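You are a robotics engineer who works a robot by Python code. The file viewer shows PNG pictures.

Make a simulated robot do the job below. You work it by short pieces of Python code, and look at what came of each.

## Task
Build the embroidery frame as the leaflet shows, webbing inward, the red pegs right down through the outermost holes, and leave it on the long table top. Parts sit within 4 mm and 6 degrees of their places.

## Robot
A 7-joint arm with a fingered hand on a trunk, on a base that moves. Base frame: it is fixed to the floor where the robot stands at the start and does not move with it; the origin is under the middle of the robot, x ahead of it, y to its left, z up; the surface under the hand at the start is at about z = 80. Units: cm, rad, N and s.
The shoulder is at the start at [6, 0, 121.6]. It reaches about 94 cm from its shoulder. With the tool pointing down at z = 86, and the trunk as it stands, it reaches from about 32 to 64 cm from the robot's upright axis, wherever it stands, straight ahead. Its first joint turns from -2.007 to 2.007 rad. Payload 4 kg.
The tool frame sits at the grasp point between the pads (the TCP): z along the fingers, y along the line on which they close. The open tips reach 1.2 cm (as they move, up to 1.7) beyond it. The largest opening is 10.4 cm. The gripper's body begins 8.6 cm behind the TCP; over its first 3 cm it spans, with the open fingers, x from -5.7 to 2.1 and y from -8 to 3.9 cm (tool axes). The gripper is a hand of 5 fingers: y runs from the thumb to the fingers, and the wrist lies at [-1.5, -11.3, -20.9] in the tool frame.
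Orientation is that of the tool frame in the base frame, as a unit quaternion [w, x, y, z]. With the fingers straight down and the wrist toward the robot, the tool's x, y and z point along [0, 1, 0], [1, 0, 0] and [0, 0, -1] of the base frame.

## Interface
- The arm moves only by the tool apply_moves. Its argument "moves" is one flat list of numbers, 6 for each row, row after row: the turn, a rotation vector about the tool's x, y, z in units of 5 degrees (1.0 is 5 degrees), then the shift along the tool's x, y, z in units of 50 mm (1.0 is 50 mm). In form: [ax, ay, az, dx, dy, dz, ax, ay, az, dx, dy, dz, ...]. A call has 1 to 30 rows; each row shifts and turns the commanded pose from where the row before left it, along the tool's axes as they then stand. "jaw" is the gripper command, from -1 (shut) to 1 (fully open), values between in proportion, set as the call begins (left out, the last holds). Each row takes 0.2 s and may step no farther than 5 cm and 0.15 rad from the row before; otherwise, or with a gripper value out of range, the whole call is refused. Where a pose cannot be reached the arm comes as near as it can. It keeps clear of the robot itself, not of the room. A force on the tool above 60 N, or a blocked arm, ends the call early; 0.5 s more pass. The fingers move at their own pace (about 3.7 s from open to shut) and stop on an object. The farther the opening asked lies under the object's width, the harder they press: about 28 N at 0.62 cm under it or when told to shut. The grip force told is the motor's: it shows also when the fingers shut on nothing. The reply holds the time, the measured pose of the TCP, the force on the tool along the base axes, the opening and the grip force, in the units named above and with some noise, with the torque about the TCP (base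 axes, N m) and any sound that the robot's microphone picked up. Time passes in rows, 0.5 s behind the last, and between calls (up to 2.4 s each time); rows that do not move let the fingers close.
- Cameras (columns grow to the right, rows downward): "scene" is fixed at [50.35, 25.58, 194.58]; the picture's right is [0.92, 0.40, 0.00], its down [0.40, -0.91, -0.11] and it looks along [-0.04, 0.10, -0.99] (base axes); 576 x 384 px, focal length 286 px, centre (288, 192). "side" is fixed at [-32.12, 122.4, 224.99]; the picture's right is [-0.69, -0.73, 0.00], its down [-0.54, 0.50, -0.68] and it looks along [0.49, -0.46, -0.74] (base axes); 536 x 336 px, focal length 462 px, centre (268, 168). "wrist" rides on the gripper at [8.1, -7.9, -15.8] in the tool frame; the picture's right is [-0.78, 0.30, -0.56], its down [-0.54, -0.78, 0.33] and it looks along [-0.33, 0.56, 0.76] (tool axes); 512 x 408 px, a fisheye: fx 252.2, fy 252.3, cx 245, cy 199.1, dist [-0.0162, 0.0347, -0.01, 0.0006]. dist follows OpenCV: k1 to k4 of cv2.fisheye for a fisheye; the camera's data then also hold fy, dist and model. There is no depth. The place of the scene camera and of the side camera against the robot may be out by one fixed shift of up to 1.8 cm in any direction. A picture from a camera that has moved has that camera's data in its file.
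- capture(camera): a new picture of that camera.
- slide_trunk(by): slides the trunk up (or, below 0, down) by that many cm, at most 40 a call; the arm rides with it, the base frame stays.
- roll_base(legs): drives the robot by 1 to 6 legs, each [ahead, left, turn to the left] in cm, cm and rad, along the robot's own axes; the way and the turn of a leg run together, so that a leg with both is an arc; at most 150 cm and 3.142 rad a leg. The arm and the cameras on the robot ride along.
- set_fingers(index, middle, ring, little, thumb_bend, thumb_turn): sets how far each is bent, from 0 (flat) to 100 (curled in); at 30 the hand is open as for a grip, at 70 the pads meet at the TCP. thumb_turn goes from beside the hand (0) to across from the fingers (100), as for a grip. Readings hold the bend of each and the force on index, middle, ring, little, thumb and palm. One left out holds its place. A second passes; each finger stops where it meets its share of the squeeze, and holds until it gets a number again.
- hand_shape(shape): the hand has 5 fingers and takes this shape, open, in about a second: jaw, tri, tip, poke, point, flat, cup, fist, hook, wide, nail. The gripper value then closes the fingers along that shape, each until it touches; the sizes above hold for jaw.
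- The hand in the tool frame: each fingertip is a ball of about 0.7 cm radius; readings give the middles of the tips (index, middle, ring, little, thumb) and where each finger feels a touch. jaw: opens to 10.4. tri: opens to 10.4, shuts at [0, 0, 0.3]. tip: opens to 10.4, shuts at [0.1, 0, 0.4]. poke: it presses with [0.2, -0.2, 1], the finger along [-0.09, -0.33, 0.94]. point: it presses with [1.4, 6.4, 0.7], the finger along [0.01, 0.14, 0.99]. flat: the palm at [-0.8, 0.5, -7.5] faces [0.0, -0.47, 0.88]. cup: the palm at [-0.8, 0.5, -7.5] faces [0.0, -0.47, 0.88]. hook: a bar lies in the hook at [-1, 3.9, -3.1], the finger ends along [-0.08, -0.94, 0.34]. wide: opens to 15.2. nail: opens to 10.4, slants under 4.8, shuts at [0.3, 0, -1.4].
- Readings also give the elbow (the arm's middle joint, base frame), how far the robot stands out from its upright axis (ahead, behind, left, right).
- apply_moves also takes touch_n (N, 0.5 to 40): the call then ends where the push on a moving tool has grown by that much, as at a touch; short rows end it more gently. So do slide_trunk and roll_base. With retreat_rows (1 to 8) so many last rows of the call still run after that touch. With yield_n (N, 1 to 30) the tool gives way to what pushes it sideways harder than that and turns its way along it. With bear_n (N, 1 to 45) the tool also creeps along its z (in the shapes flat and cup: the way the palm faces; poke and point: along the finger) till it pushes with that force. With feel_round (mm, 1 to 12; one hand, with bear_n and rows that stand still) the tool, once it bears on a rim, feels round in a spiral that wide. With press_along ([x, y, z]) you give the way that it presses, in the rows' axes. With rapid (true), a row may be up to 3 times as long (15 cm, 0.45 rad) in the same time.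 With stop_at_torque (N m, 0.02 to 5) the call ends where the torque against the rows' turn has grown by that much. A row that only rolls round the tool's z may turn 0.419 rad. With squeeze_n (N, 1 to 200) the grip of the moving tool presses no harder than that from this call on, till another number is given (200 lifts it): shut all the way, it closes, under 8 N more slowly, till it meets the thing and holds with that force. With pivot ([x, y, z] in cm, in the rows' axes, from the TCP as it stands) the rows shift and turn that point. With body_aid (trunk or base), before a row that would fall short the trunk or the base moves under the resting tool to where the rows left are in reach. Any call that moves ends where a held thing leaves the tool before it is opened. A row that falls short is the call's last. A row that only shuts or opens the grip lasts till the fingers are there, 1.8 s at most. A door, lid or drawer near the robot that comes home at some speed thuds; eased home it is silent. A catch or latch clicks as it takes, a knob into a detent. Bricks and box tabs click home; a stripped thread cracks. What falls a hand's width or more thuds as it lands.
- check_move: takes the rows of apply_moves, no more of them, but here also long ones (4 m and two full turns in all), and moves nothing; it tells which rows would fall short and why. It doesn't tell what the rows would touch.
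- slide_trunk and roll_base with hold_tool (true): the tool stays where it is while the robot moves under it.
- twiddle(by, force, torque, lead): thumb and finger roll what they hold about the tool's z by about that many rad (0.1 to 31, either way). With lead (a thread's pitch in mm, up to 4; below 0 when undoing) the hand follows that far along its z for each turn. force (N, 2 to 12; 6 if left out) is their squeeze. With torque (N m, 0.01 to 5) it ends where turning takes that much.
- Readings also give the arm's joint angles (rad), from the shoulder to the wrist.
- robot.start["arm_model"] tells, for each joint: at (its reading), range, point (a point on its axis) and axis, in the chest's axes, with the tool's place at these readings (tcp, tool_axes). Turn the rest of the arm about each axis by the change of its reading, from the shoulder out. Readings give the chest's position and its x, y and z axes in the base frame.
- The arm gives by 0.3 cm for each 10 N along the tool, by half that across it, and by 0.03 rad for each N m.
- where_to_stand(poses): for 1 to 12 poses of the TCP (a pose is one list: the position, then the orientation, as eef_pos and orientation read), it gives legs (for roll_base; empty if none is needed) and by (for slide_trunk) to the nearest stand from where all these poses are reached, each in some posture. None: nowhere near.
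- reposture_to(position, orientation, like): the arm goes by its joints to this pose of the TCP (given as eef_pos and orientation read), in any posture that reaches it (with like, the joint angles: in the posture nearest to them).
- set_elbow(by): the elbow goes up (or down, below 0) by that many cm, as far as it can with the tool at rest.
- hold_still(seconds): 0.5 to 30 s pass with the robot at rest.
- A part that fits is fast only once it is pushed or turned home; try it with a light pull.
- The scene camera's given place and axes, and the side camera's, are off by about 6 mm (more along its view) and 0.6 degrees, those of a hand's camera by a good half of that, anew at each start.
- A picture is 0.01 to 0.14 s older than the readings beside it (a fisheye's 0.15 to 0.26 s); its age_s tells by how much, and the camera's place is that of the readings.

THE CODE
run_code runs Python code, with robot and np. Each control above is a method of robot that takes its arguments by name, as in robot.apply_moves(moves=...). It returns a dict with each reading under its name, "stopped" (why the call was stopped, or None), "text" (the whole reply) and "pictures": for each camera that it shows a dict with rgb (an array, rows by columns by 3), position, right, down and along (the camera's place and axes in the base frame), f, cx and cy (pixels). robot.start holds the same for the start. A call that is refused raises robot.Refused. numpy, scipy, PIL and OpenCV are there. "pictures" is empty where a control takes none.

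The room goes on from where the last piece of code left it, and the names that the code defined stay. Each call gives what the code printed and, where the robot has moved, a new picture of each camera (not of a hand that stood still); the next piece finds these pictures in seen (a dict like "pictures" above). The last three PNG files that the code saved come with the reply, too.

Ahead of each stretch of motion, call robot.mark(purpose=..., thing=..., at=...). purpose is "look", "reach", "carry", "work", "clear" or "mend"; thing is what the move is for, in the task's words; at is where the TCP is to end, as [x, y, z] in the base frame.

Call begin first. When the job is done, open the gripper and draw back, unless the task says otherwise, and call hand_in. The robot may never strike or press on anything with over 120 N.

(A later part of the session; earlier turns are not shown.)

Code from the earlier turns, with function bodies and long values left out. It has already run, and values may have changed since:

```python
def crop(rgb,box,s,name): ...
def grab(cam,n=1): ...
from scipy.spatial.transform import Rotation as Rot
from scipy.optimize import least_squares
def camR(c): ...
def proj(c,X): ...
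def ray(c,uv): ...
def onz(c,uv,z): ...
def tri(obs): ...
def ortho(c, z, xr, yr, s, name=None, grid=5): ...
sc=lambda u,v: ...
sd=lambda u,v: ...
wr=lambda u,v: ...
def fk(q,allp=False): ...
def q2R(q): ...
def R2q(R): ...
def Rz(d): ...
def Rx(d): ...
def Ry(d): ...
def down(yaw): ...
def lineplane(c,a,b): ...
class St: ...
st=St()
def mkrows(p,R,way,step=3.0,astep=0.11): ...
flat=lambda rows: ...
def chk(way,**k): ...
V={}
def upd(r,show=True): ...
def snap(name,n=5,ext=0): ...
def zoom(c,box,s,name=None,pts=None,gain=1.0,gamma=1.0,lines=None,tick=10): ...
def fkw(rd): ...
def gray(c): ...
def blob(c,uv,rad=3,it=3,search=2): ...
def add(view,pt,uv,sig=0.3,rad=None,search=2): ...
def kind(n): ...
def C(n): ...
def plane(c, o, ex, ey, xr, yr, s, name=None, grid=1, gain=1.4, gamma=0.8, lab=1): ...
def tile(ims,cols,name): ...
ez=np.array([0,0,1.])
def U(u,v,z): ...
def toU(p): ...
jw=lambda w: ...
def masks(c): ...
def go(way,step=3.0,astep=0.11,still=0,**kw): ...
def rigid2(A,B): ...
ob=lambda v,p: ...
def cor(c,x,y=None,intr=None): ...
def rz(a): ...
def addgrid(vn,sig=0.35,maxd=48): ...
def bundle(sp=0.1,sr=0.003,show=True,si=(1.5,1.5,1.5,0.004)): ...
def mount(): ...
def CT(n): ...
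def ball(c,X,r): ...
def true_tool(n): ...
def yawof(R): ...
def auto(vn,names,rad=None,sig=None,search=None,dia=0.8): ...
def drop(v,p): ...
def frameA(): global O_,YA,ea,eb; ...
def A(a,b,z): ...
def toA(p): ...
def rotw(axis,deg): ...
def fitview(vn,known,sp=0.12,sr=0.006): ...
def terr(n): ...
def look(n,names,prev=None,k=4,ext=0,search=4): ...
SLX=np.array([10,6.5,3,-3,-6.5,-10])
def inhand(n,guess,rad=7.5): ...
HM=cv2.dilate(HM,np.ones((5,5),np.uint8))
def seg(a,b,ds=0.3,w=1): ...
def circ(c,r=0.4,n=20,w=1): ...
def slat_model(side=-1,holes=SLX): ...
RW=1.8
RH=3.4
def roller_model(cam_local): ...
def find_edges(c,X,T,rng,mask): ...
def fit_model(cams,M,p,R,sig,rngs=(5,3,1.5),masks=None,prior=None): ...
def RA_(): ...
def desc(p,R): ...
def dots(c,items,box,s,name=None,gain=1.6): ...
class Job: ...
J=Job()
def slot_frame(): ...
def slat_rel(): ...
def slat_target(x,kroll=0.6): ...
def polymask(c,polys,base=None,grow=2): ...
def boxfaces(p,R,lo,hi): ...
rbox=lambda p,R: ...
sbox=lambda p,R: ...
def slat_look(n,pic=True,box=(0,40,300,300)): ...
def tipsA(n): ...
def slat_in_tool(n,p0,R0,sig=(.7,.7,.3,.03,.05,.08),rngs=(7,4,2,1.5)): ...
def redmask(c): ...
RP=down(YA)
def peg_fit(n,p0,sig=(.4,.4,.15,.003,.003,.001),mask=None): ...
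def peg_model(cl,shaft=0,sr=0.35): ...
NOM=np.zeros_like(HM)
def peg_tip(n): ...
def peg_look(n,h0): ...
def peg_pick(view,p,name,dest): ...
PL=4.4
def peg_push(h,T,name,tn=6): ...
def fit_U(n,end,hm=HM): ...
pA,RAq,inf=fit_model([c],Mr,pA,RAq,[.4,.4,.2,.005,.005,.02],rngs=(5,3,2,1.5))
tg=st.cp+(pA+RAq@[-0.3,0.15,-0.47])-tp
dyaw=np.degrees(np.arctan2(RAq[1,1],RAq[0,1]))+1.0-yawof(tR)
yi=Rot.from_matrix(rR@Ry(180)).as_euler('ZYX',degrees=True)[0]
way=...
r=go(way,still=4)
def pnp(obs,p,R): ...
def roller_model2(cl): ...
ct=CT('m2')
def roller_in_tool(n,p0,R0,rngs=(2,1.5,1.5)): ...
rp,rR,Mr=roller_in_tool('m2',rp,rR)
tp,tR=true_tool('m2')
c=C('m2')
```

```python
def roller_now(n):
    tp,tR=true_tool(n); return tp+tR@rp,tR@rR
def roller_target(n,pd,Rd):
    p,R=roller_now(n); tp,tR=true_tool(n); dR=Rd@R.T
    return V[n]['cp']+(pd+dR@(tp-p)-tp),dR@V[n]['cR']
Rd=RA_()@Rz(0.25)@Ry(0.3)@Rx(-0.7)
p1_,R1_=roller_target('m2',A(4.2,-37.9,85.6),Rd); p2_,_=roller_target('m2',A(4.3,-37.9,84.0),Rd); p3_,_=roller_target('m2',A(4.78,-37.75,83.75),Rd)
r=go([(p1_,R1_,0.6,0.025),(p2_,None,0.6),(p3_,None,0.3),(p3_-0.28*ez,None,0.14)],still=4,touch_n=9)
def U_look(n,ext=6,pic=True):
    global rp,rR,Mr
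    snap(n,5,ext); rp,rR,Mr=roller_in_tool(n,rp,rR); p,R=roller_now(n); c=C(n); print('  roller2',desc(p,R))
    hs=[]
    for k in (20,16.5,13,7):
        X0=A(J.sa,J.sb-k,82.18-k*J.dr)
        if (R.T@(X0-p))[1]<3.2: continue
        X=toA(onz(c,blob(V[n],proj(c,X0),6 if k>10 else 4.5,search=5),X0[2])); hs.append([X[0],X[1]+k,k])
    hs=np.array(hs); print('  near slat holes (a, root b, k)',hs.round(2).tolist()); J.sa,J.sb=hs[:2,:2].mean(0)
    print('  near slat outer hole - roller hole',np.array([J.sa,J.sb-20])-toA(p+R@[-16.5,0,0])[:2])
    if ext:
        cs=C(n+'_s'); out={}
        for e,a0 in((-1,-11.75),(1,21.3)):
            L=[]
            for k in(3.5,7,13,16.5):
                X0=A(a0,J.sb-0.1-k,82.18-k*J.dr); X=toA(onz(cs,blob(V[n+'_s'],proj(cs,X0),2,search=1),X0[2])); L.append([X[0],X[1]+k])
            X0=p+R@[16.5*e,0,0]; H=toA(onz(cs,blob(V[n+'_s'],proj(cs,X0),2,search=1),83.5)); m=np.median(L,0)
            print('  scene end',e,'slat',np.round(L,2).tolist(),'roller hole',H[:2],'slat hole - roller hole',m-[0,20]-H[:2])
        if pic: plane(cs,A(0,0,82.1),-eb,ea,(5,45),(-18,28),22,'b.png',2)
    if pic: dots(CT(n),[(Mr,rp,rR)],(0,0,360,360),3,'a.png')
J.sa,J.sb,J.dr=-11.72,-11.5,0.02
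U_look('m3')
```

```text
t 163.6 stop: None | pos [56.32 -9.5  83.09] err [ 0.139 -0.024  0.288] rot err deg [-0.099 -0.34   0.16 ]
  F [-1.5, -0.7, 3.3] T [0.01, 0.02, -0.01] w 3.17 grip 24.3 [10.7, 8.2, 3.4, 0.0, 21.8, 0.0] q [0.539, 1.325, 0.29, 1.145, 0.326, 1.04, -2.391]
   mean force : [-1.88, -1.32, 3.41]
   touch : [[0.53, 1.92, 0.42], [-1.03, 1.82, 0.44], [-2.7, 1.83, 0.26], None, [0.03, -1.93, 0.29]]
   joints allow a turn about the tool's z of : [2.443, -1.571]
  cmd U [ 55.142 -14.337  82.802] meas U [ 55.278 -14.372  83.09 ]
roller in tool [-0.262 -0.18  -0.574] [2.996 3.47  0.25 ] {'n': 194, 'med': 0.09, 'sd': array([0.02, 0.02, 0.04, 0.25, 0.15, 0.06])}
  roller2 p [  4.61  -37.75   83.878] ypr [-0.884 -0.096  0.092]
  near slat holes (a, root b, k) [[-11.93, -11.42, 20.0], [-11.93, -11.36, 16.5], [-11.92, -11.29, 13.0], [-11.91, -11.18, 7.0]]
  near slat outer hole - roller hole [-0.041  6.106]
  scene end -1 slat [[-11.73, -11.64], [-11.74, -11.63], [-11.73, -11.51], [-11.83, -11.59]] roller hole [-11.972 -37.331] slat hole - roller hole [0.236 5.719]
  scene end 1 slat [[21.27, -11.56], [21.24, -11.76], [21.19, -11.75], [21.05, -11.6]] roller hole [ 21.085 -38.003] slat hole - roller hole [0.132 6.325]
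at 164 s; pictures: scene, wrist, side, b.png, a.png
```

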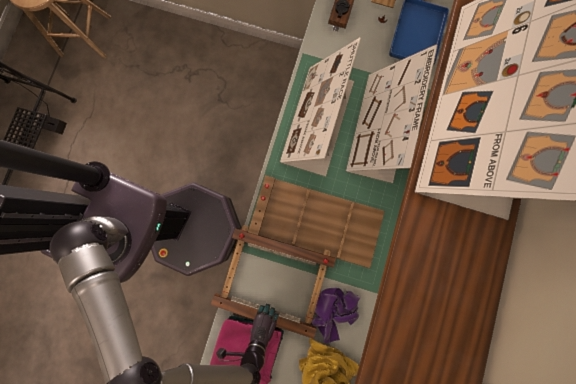

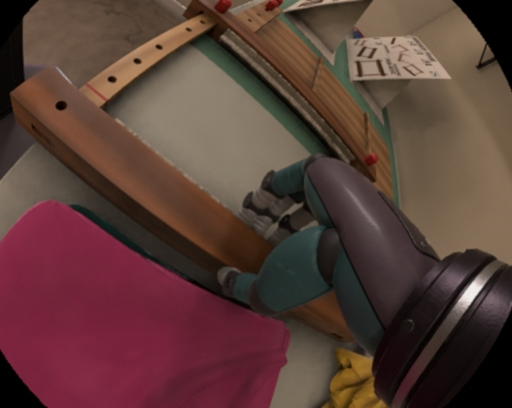

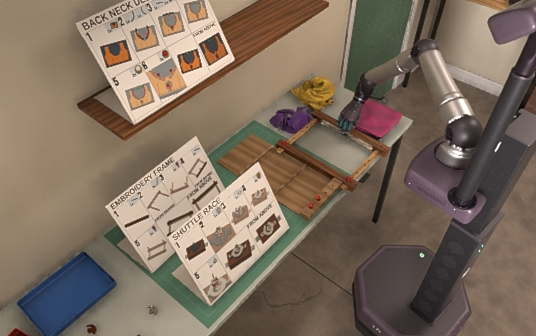

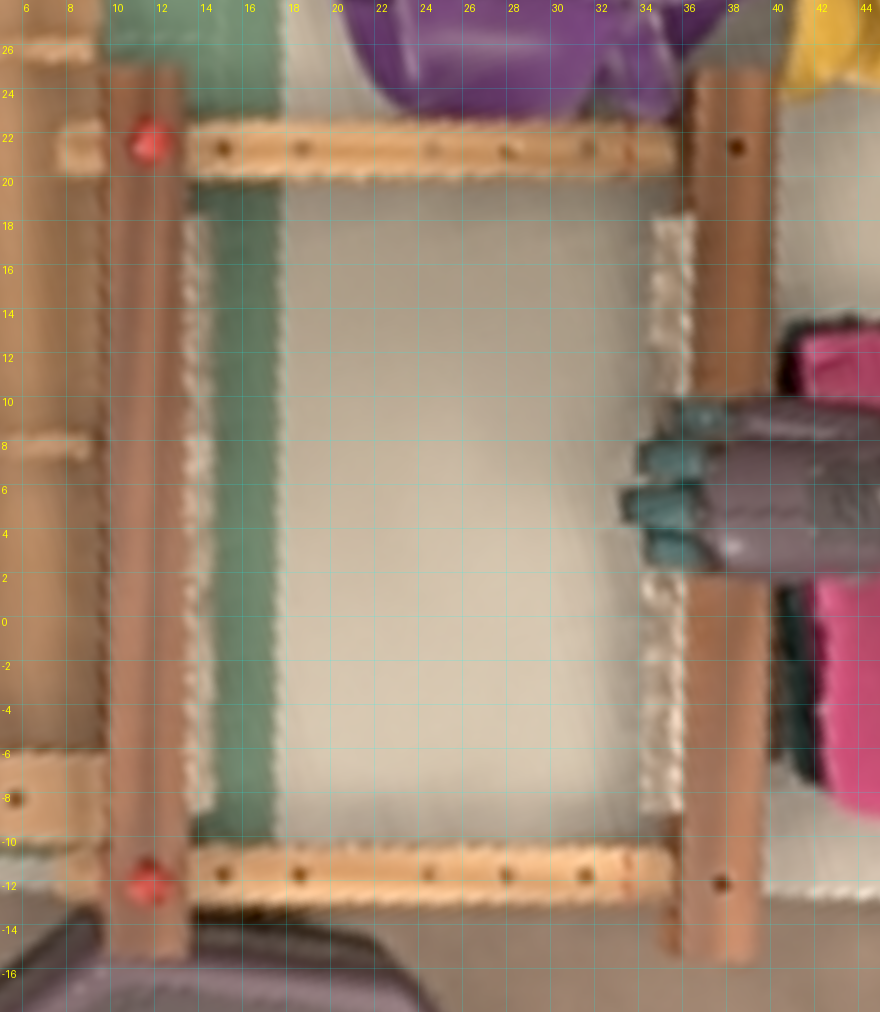

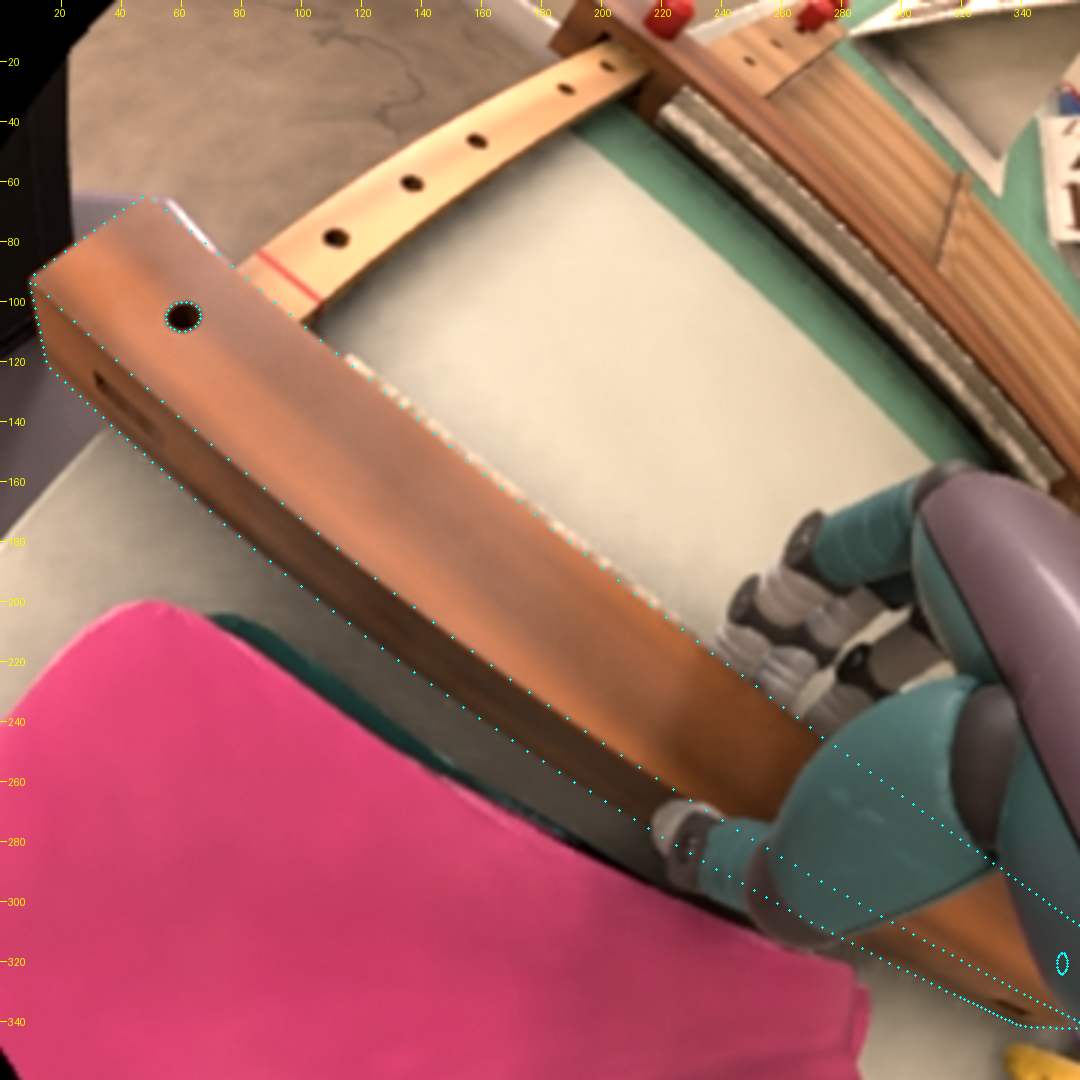

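```python
def near_slat(n):
    c=C(n); p,R=roller_now(n); Rs=RA_()@Rz(90)@Ry(-1.2); ps=A(J.sa,J.sb-10,81.98)
    ps,Rs,inf=fit_model([c],slat_model(holes=SLX[1:]),ps,Rs,[.5,.5,.5,.01,.02,.03],rngs=(3,2,1.5),masks=[polymask(c,rbox(p,R)+rbox(A(4.7,J.sb,83.6),RA_()),HM,3)])
    loc=lambda x:R.T@(ps+Rs@[x,0,0]-(p+R@[-16.5,0,-1.3]))
    print('  near slat',desc(ps,Rs),inf,'\n   hole rel slot',loc(-10),'tip rel slot',loc(-14)); return loc(-10)
near_slat('m3')
robot.mark(purpose='work',thing='second roller, slid onto both slats',at=list(st.cp+6.1*eb))
r=go([(st.cp+0.35*eb+0.1*ea+0.08*ez,rotw(ez,0.9)@st.cR,0.15),(st.cp+1.2*eb+0.1*ea+0.1*ez,None,0.15)],still=4,touch_n=6)
U_look('m4'); near_slat('m4')
```

```text
near slat p [-11.784 -21.649  82.269] ypr [90.083 -1.118  2.19 ] {'n': 187, 'med': 0.13, 'sd': array([0.21, 0.07, 0.16, 1.86, 0.54, 0.26])} 
   hole rel slot [ 0.025  5.847 -0.485] tip rel slot [ 0.092  1.848 -0.557]
t 166.4 stop: None | pos [56.31 -8.45 83.1 ] err [ 0.18  -0.177  0.198] rot err deg [-0.104 -0.458 -0.056]
  F [0.4, -3.2, 4.0] T [-0.03, -0.02, -0.04] w 3.12 grip 23.5 [10.0, 7.9, 3.2, 0.0, 23.4, 0.0] q [0.525, 1.318, 0.295, 1.162, 0.325, 1.025, -2.388]
   mean force : [-0.12, -3.64, 4.17]
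   touch : [[0.57, 1.95, 0.35], [-0.95, 1.81, 0.42], [-2.62, 1.71, 0.32], None, [0.07, -1.97, 0.24]]
   joints allow a turn about the tool's z of : [2.443, -1.571]
  cmd U [ 55.196 -13.134  82.902] meas U [ 55.359 -13.326  83.1  ]
roller in tool [-0.289 -0.25  -0.541] [2.808 3.522 0.096] {'n': 193, 'med': 0.1, 'sd': array([0.02, 0.02, 0.04, 0.24, 0.14, 0.05])}
  roller2 p [  4.911 -36.899  83.68 ] ypr [ 0.06  -0.078  0.084]
  near slat holes (a, root b, k) [[-11.8, -11.46, 20.0], [-11.8, -11.42, 16.5], [-11.78, -11.39, 13.0], [-11.74, -11.39, 7.0]]
  near slat outer hole - roller hole [-0.212  5.475]
  scene end -1 slat [[-11.75, -11.42], [-11.76, -11.44], [-11.73, -11.52], [-11.91, -11.49]] roller hole [-11.785 -36.605] slat hole - roller hole [0.031 5.139]
  scene end 1 slat [[21.26, -11.41], [21.16, -11.47], [21.2, -11.48], [21.18, -11.63]] roller hole [ 21.299 -36.701] slat hole - roller hole [-0.109  5.227]
  near slat p [-11.673 -21.629  82.156] ypr [90.007 -0.747  2.271] {'n': 184, 'med': 0.13, 'sd': array([0.19, 0.07, 0.15, 1.78, 0.55, 0.29])} 
   hole rel slot [-0.08   5.286 -0.34 ] tip rel slot [-0.084  1.286 -0.386]
at 166 s; pictures: scene, wrist, side, b.png, a.png
```

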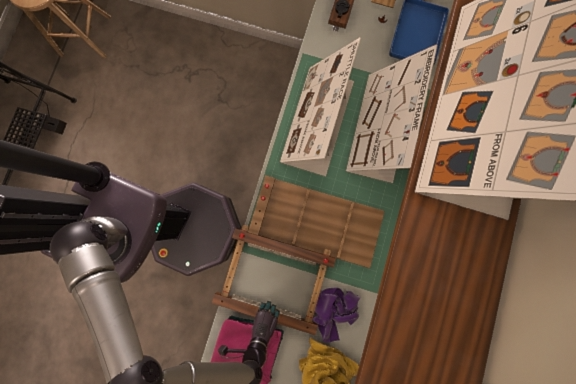

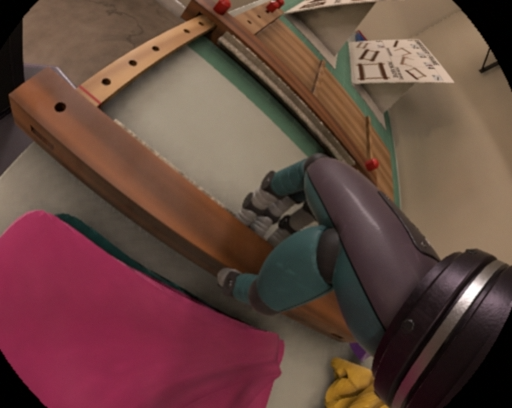

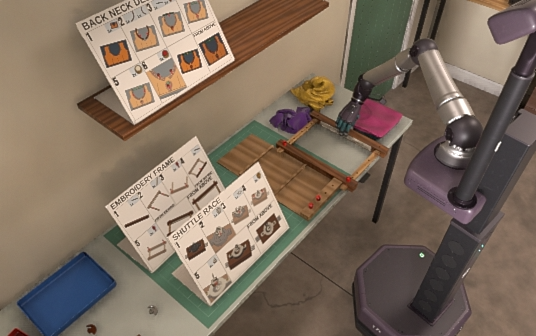

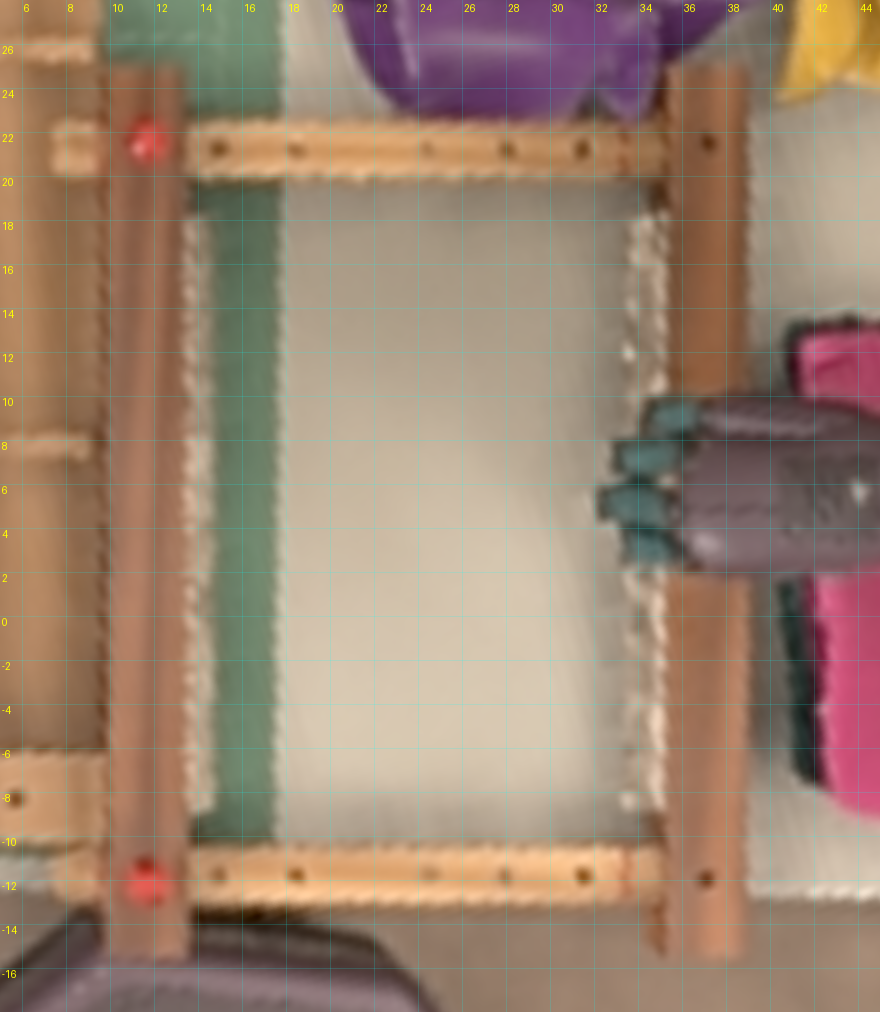

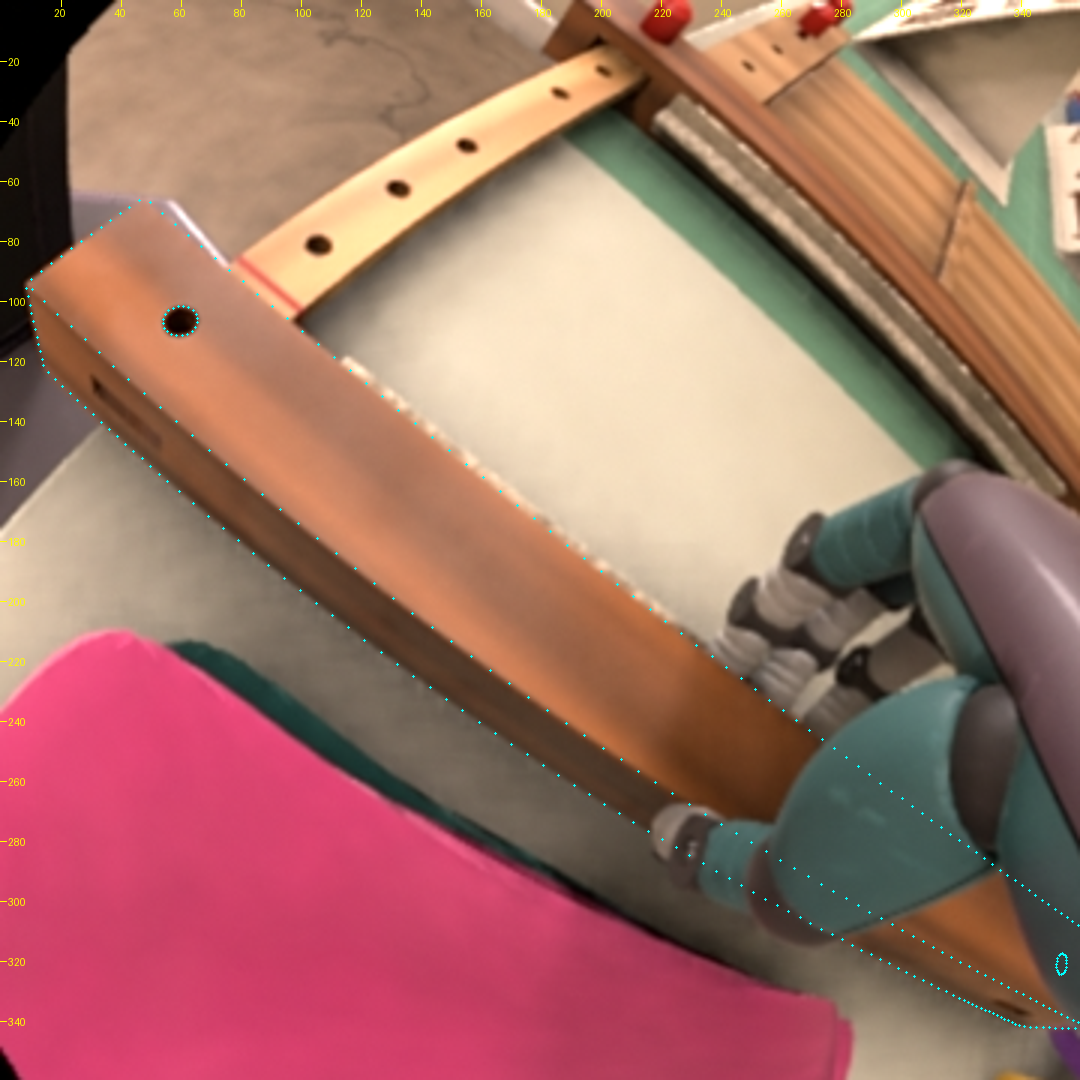

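```python
r=go([(st.cp+0.6*eb-0.05*ea+0.16*ez,None,0.2),(st.cp+4.1*eb-0.08*ea+0.2*ez,None,0.25)],still=4,touch_n=4)
U_look('m5'); near_slat('m5')
```

```text
t 171.2 stop: None | pos [55.76 -4.24 83.08] err [ 0.223 -0.025 -0.022] rot err deg [ 0.006 -0.448  0.061]
  F [0.7, -1.3, -0.2] T [0.01, -0.01, -0.09] w 3.08 grip 23.6 [10.1, 8.6, 3.4, 0.0, 22.3, 0.0] q [0.487, 1.288, 0.323, 1.253, 0.337, 0.939, -2.36]
   mean force : [-0.38, -1.45, -0.99]
   touch : [[0.65, 1.81, 0.31], [-0.97, 1.83, 0.47], [-2.69, 1.82, 0.19], None, [-0.11, -1.96, 0.25]]
   joints allow a turn about the tool's z of : [2.269, -1.745]
  cmd U [54.959 -9.04  83.102] meas U [55.178 -9.084 83.08 ]
roller in tool [-0.305 -0.219 -0.49 ] [2.413 3.509 0.253] {'n': 182, 'med': 0.11, 'sd': array([0.02, 0.03, 0.06, 0.27, 0.18, 0.08])}
  roller2 p [  4.613 -32.58   83.719] ypr [ 0.62   0.162 -0.102]
  near slat holes (a, root b, k) [[-12.18, -11.21, 16.5], [-12.14, -11.16, 13.0], [-12.07, -11.15, 7.0]]
  near slat outer hole - roller hole [-0.274  1.576]
  scene end -1 slat [[-11.82, -11.42], [-11.79, -11.44], [-11.84, -11.56], [-11.93, -11.52]] roller hole [-11.912 -32.5  ] slat hole - roller hole [0.084 1.019]
  scene end 1 slat [[21.26, -11.42], [21.16, -11.48], [21.29, -11.63], [21.18, -11.62]] roller hole [ 21.193 -32.415] slat hole - roller hole [0.026 0.864]
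  near slat p [-11.987 -21.407  82.211] ypr [89.719 -0.738  3.764] {'n': 143, 'med': 0.12, 'sd': array([0.2 , 0.09, 0.2 , 2.1 , 0.79, 0.4 ])} 
   hole rel slot [-0.131  1.356 -0.381] tip rel slot [-0.193 -2.643 -0.44 ]
at 171 s; pictures: scene, wrist, side, b.png, a.png
```

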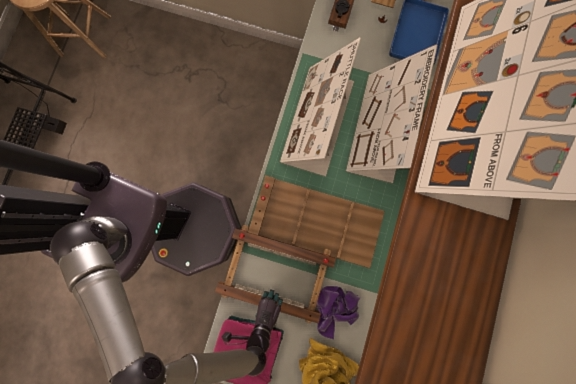

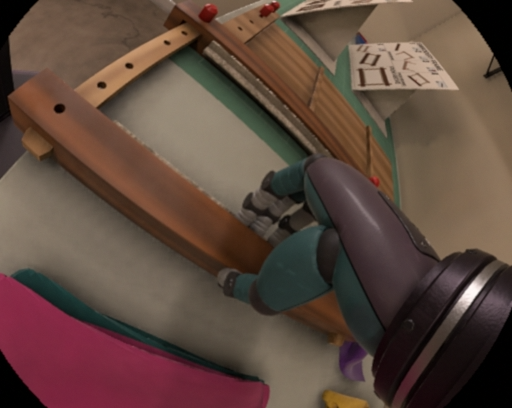

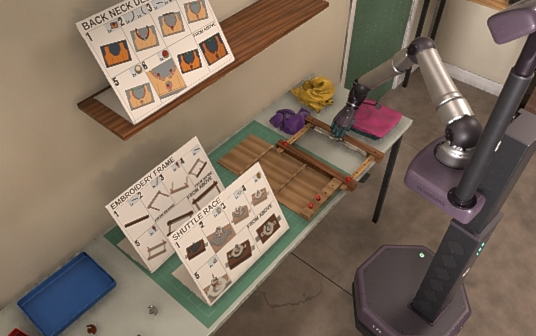

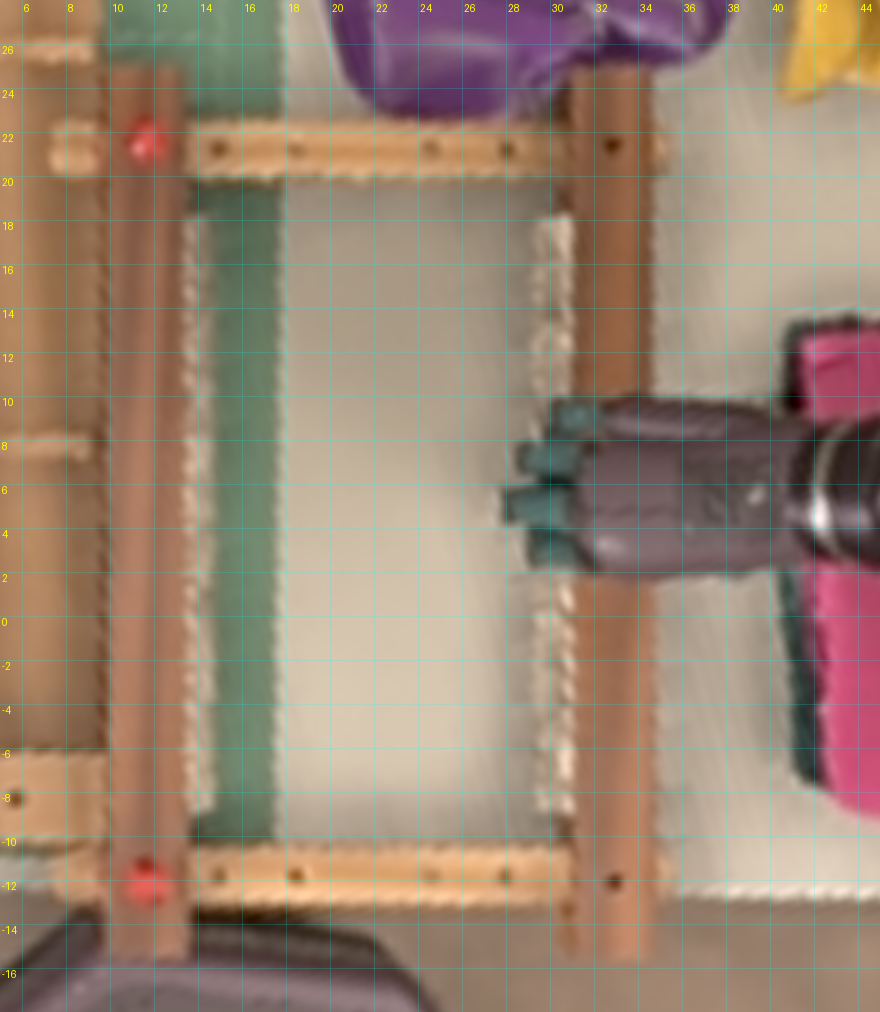

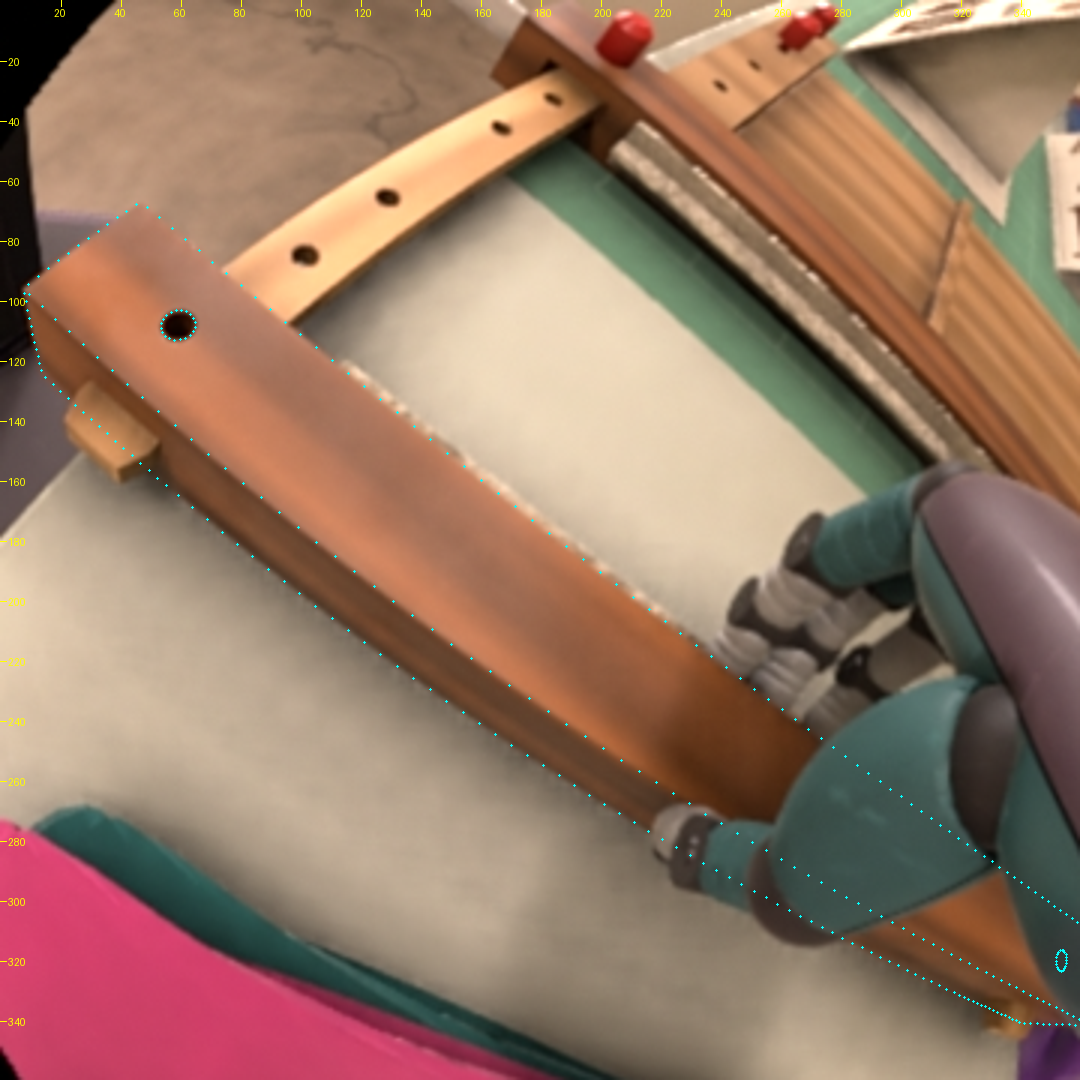

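```python
def tips_pic(n):
    ct=CT(n); tile([plane(ct,rp+rR@[16.5*e,0,-1.3],rR[:,0],rR[:,1],(-3,3),(-5.5,0),90,None,0.5,gain=2.2 if e<0 else 3) for e in(-1,1)],2,'c.png')
    for k in (16.5,13):
        o,d=ray(ct,blob(V[n],proj(C(n),A(J.sa,J.sb-k,82.18-k*J.dr)),6,search=5)); o=rR.T@(o-rp); d=rR.T@d; X=o+d*(-1.3-o[2])/d[2]; print(k,X,'left',X[1]-(20-k))
tips_pic('m5')
```

```text
16.5 [-16.445   4.597  -1.3  ] left 1.0965259633689968
13 [-16.401   8.085  -1.3  ] left 1.0850257891002961
at 171 s; pictures: c.png
```

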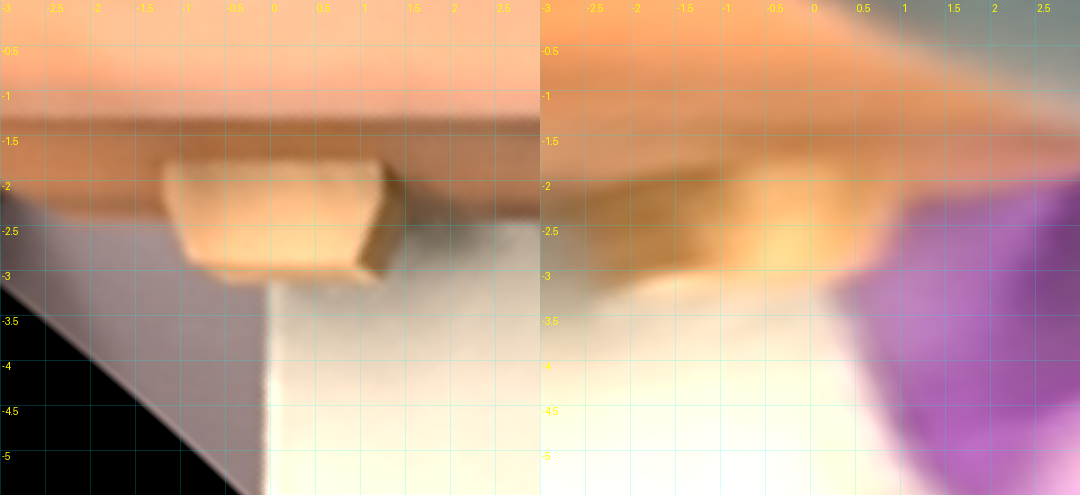

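```python
J.dr=0.0; J.sb=-11.5; J.sa=-11.95
r=go([(st.cp+0.88*eb+0.06*ea,rotw(ez,-0.3)@st.cR,0.2)],still=5)
U_look('m6',pic=False); tips_pic('m6')
```

```text
t 173.4 stop: None | pos [55.57 -3.4  83.11] err [ 0.083 -0.065  0.008] rot err deg [-0.112 -0.343  0.131]
  F [0.4, -0.1, -1.4] T [0.02, 0.01, 0.06] w 3.18 grip 24.7 [10.4, 9.2, 4.3, 0.0, 22.3, 0.0] q [0.478, 1.283, 0.33, 1.271, 0.342, 0.92, -2.351]
   mean force : [0.25, -0.96, -1.17]
   touch : [[0.58, 1.95, 0.27], [-1.15, 1.83, 0.4], [-2.69, 1.75, 0.34], None, [0.02, -1.83, 0.28]]
   joints allow a turn about the tool's z of : [2.094, -1.745]
  cmd U [54.985 -8.158 83.102] meas U [55.062 -8.23  83.11 ]
roller in tool [-0.328 -0.21  -0.525] [2.553 3.414 0.324] {'n': 187, 'med': 0.11, 'sd': array([0.03, 0.02, 0.05, 0.27, 0.17, 0.07])}
  roller2 p [  4.783 -31.686  83.804] ypr [ 0.077 -0.046 -0.02 ]
  near slat holes (a, root b, k) [[-11.85, -11.42, 16.5], [-11.82, -11.36, 13.0], [-11.78, -11.25, 7.0]]
  near slat outer hole - roller hole [-0.114  0.319]
  scene end -1 slat [[-11.71, -11.38], [-11.75, -11.43], [-11.73, -11.48], [-11.9, -11.61]] roller hole [-11.79  -31.563] slat hole - roller hole [0.05 0.11]
  scene end 1 slat [[21.26, -11.39], [21.14, -11.43], [21.25, -11.59], [21.15, -11.6]] roller hole [ 21.102 -31.336] slat hole - roller hole [ 0.099 -0.175]
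16.5 [-16.477   3.576  -1.3  ] left 0.07635464132364422
13 [-16.442   7.063  -1.3  ] left 0.06284925227469618
at 173 s; pictures: scene, wrist, side, c.png
```

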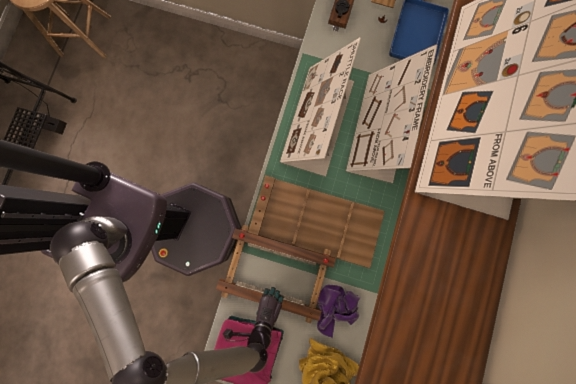

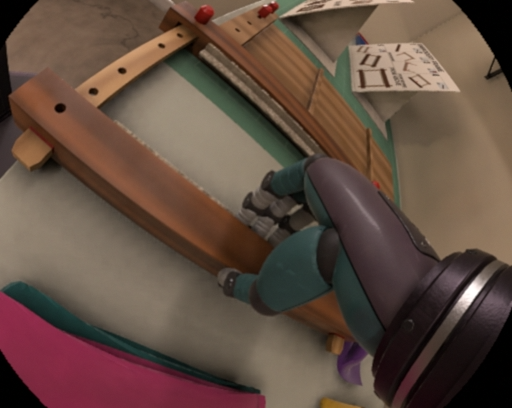

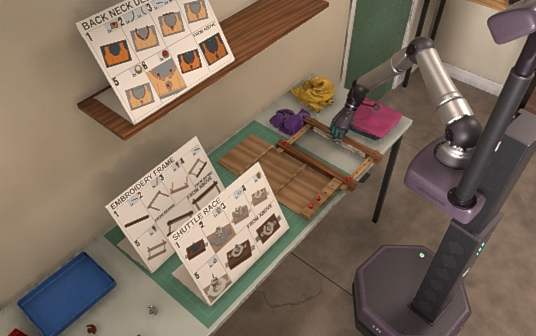

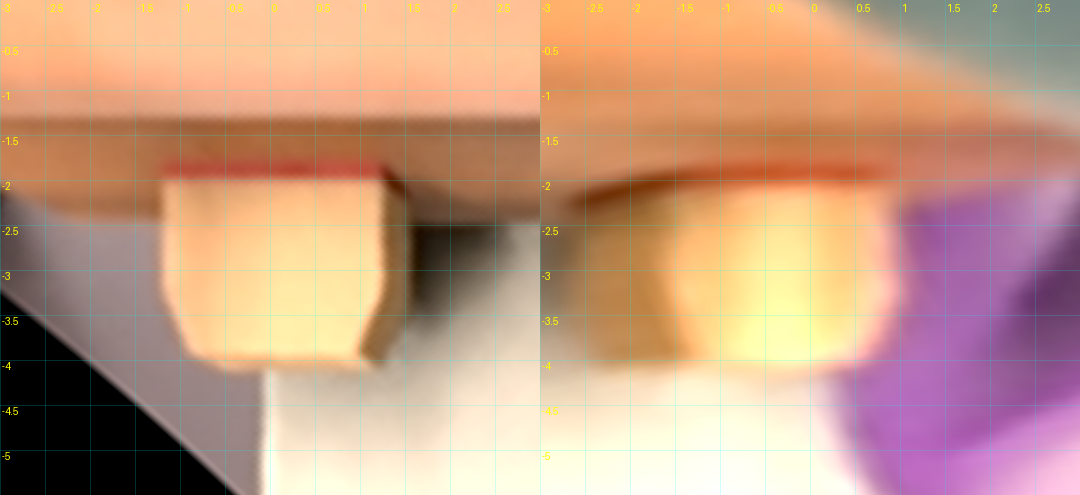

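```python
robot.mark(purpose='clear',thing='second roller of the embroidery frame',at=list(st.cp+4*ez))
r=go([],still=4,jaw=jw(5.0))
U_look('m7',pic=False); tips_pic('m7')
```

```text
t 174.9 stop: None | pos [55.69 -3.43 82.86] err [ 0.203 -0.095 -0.242] rot err deg [ 0.008 -0.332 -0.095]
  F [0.2, 0.1, -0.6] T [-0.01, 0.0, -0.02] w 4.98 grip 0.0 [0.0, 0.1, 0.0, 0.0, 0.0, 0.0] q [0.478, 1.286, 0.328, 1.269, 0.342, 0.918, -2.347]
   mean force : [-0.19, -0.05, 0.29]
   joints allow a turn about the tool's z of : [2.094, -1.745]
  cmd U [54.985 -8.158 83.102] meas U [55.179 -8.271 82.86 ]
roller in tool [-0.318 -0.164 -0.588] [2.066 3.438 0.22 ] {'n': 187, 'med': 0.09, 'sd': array([0.03, 0.03, 0.06, 0.27, 0.19, 0.08])}
  roller2 p [  4.76  -31.621  83.727] ypr [0.32  0.011 0.028]
  near slat holes (a, root b, k) [[-11.86, -11.49, 16.5], [-11.84, -11.45, 13.0], [-11.84, -11.38, 7.0]]
  near slat outer hole - roller hole [-0.111  0.243]
  scene end -1 slat [[-11.74, -11.41], [-11.76, -11.43], [-11.74, -11.48], [-11.9, -11.63]] roller hole [-11.787 -31.558] slat hole - roller hole [0.039 0.103]
  scene end 1 slat [[21.26, -11.41], [21.13, -11.44], [21.25, -11.58], [21.17, -11.55]] roller hole [ 21.093 -31.358] slat hole - roller hole [ 0.119 -0.138]
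16.5 [-16.481   3.55   -1.3  ] left 0.049579141577419605
13 [-16.437   7.026  -1.3  ] left 0.026116537382797844
at 175 s; pictures: scene, wrist, side, c.png
```

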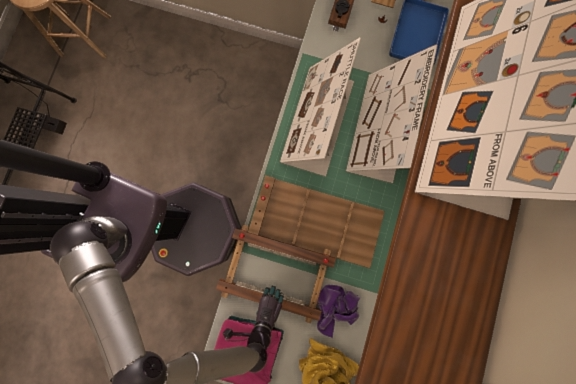

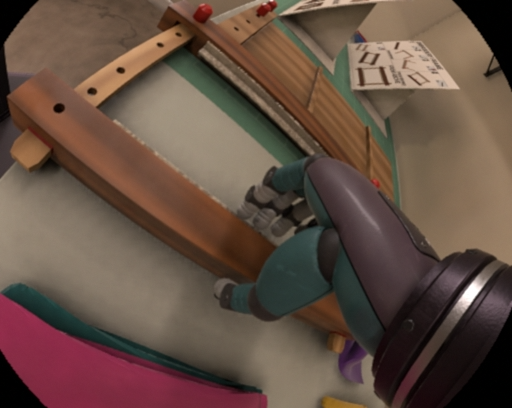

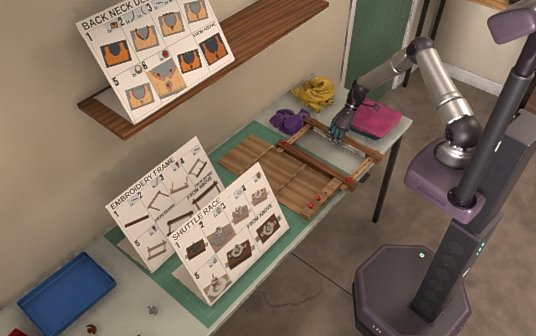

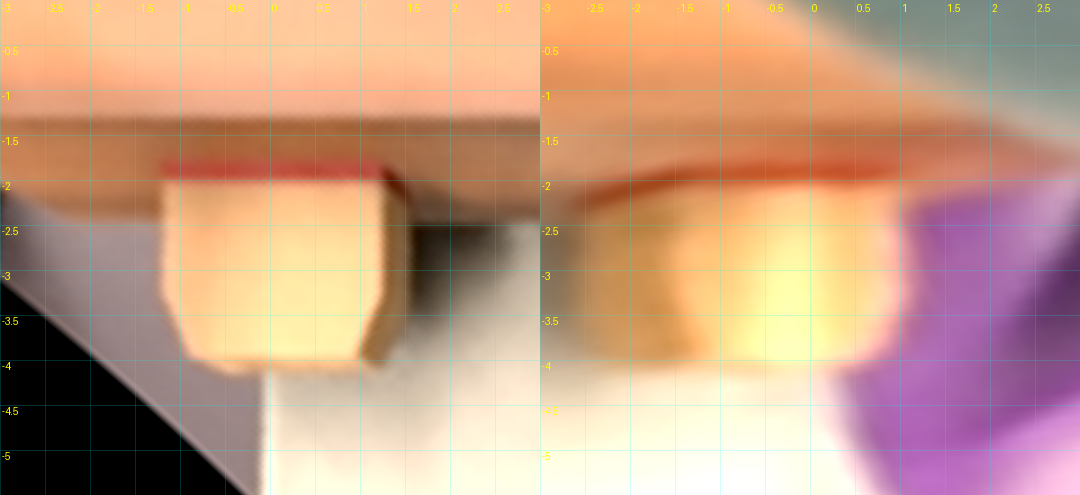

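```python
robot.mark(purpose='reach',thing='third red peg',at=list(A(-8.25,4.6,84.95)))
r=go([(st.cp+2.6*ez,None,1.3)])
r=go([(A(0,-22,90),down(70)),(A(-7.5,1,90),RP),(A(-8.25,4.6,87.3),None,2)],still=4,jaw=jw(3.4),astep=0.12)
snap('n0',5)
p2,im2=peg_fit('n0',A(-8.3,4.3,85.6),sig=(.4,.4,.005,.003,.003,.001),mask=NOM); im2.save('b.png'); terr('n0')
```

```text
t 175.8 stop: None | pos [55.62 -3.28 85.65] err [ 0.133  0.055 -0.052] rot err deg [ 0.008 -0.332 -0.095]
  F [-0.9, -0.4, 0.2] T [-0.02, 0.05, -0.02] w 4.98 grip 0.1 [0.1, 0.0, 0.1, 0.1, 0.0, 0.0] q [0.469, 1.22, 0.314, 1.307, 0.37, 0.941, -2.344]
   joints allow a turn about the tool's z of : [2.618, -1.745]
  cmd U [54.985 -8.158 85.702] meas U [55.122 -8.115 85.65 ]
t 180.9 stop: None | pos [38.6  30.86 87.17] err [ 0.044  0.061 -0.13 ] rot err deg [-0.141 -0.334  0.023]
  F [0.0, 0.0, 0.6] T [0.02, -0.02, -0.01] w 3.42 grip 0.0 [0.0, 0.0, 0.0, 0.1, 0.1, 0.1] q [0.084, 1.676, 1.201, 2.009, 0.686, -1.513, -1.176]
   mean force : [-0.21, 0.19, -0.13]
   joints allow a turn about the tool's z of : [3.84, -4.363]
  cmd U [41.093 27.321 87.3  ] meas U [41.143 27.378 87.17 ]
peg [-8.155  4.019 85.6  ] {'n': 98, 'med': 0.38, 'sd': array([0.02, 0.02, 0.01, 0.18, 0.18, 0.06])}
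n0 true [-8.029  4.573 87.217] true-cmd [ 0.221 -0.027 -0.083] rot [-0.069 -0.268  0.07 ]
at 181 s; pictures: scene, wrist, side, b.png
```

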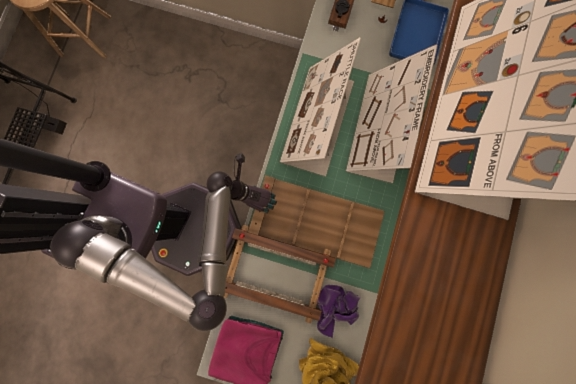

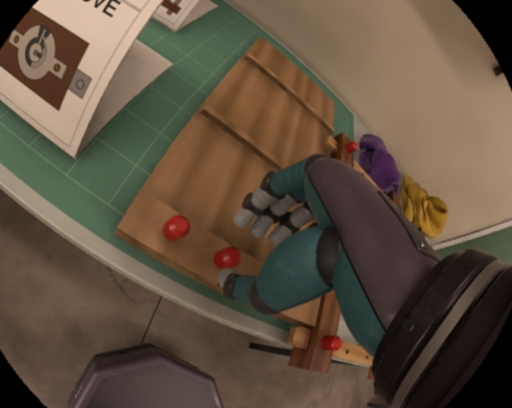

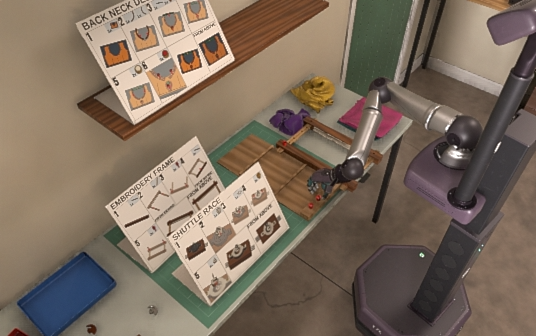

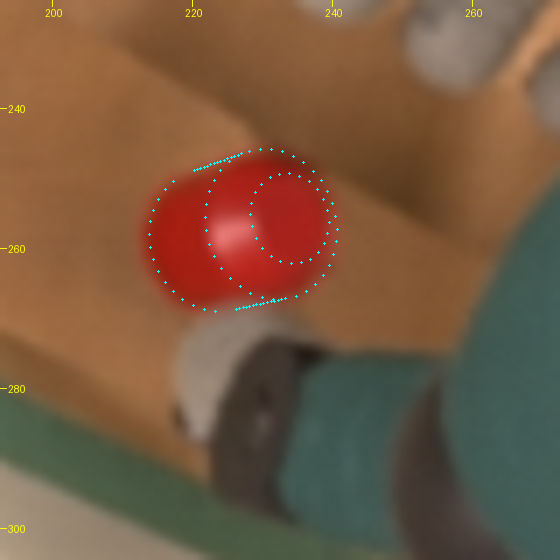

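```python
print(st.r['elbow'])
hn=A(-11.8,-31.55,83.5)
if peg_pick('n0',p2+0.08*eb,'third red peg',hn+1.3*ez):
    way=[(st.cp+1.5*ez,None,0.5),(st.cp+4.2*ez,None,1.0),(A(-8.5,0,91.3),None,2.5),(A(-9,-13,91.3),None,3.5),(A(-11.3,-28,90.2),None,3.5),(hn+0.35*eb+(PL+1.3)*ez,None,1.5)]
    chk(way+[(hn+1.2*ez,None)])
    r=go(way,still=4); print(r['elbow'])
    h,T=peg_look('n1',hn)
```

```text
[40.44, -3.14, 117.79]
t 182.0 stop: None | pos [38.65 30.47 84.8 ] err [ 0.098 -0.153 -0.233] rot err deg [-0.227 -0.258  0.023]
  F [0.0, -0.6, -0.1] T [-0.02, 0.03, -0.01] w 3.42 grip 0.1 [0.0, 0.1, 0.0, 0.1, 0.0, 0.0] q [0.082, 1.703, 1.147, 1.986, 0.641, -1.48, -1.152]
   joints allow a turn about the tool's z of : [3.316, -4.363]
  cmd U [41.075 27.146 85.033] meas U [41.159 26.985 84.8  ]
t 184.1 stop: None | pos [38.64 30.48 84.81] err [ 0.088 -0.143 -0.223] rot err deg [-0.141 -0.334  0.023]
  F [-0.5, -0.5, 0.1] T [0.0, 0.01, -0.01] w 0.79 grip 13.2 [8.0, 5.1, 0.0, 0.1, 11.9, 0.0] q [0.082, 1.703, 1.148, 1.986, 0.641, -1.48, -1.152]
   mean force : [-0.22, 0.23, 0.19]
   touch : [[0.28, 0.75, 0.55], [-0.75, 0.89, 0.38], None, None, [-0.07, -0.84, 0.29]]
   joints allow a turn about the tool's z of : [3.316, -4.363]
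  cmd U [41.075 27.146 85.033] meas U [41.149 26.996 84.81 ]
[[0.62, 1.11, 0.43], [-1.16, 1.21, 0.39], [-2.81, 0.49, 0.03], [-4.32, 0.64, -1.23], [0.2, -1.42, 0.29]]
21 every row is in reach
fingertips at the last pose, as now bent (base frame): [[40.7, -4.8, 84.0], [41.0, -6.5, 84.1], [40.5, -8.3, 84.5], [40.9, -9.7, 85.7], [38.4, -5.6, 84.2]]
t 189.7 stop: None | pos [39.54 -5.17 88.93] err [ 0.022 -0.006 -0.27 ] rot err deg [-0.141 -0.334  0.023]
  F [-0.5, -0.1, 0.2] T [0.0, 0.03, -0.04] w 0.84 grip 13.1 [9.0, 7.5, 0.0, 0.0, 11.1, 0.0] q [1.3, 1.297, 0.913, 2.365, 0.41, -0.702, -1.578]
   mean force : [-0.56, -0.04, -0.04]
   touch : [[0.27, 0.69, 0.44], [-0.9, 0.8, 0.32], None, None, [-0.05, -0.7, 0.28]]
   joints allow a turn about the tool's z of : [4.887, -4.014]
  cmd U [38.917 -8.588 89.2  ] meas U [38.939 -8.596 88.93 ]
[14.81, -32.41, 130.77]
  tip px [215.434 259.479] in tool [-0.299 -0.191  4.4  ] hole [-11.562 -31.528  83.5  ] tip-hole [-0.133 -0.043  1.222]
at 190 s; pictures: scene, wrist, side, a.png
```

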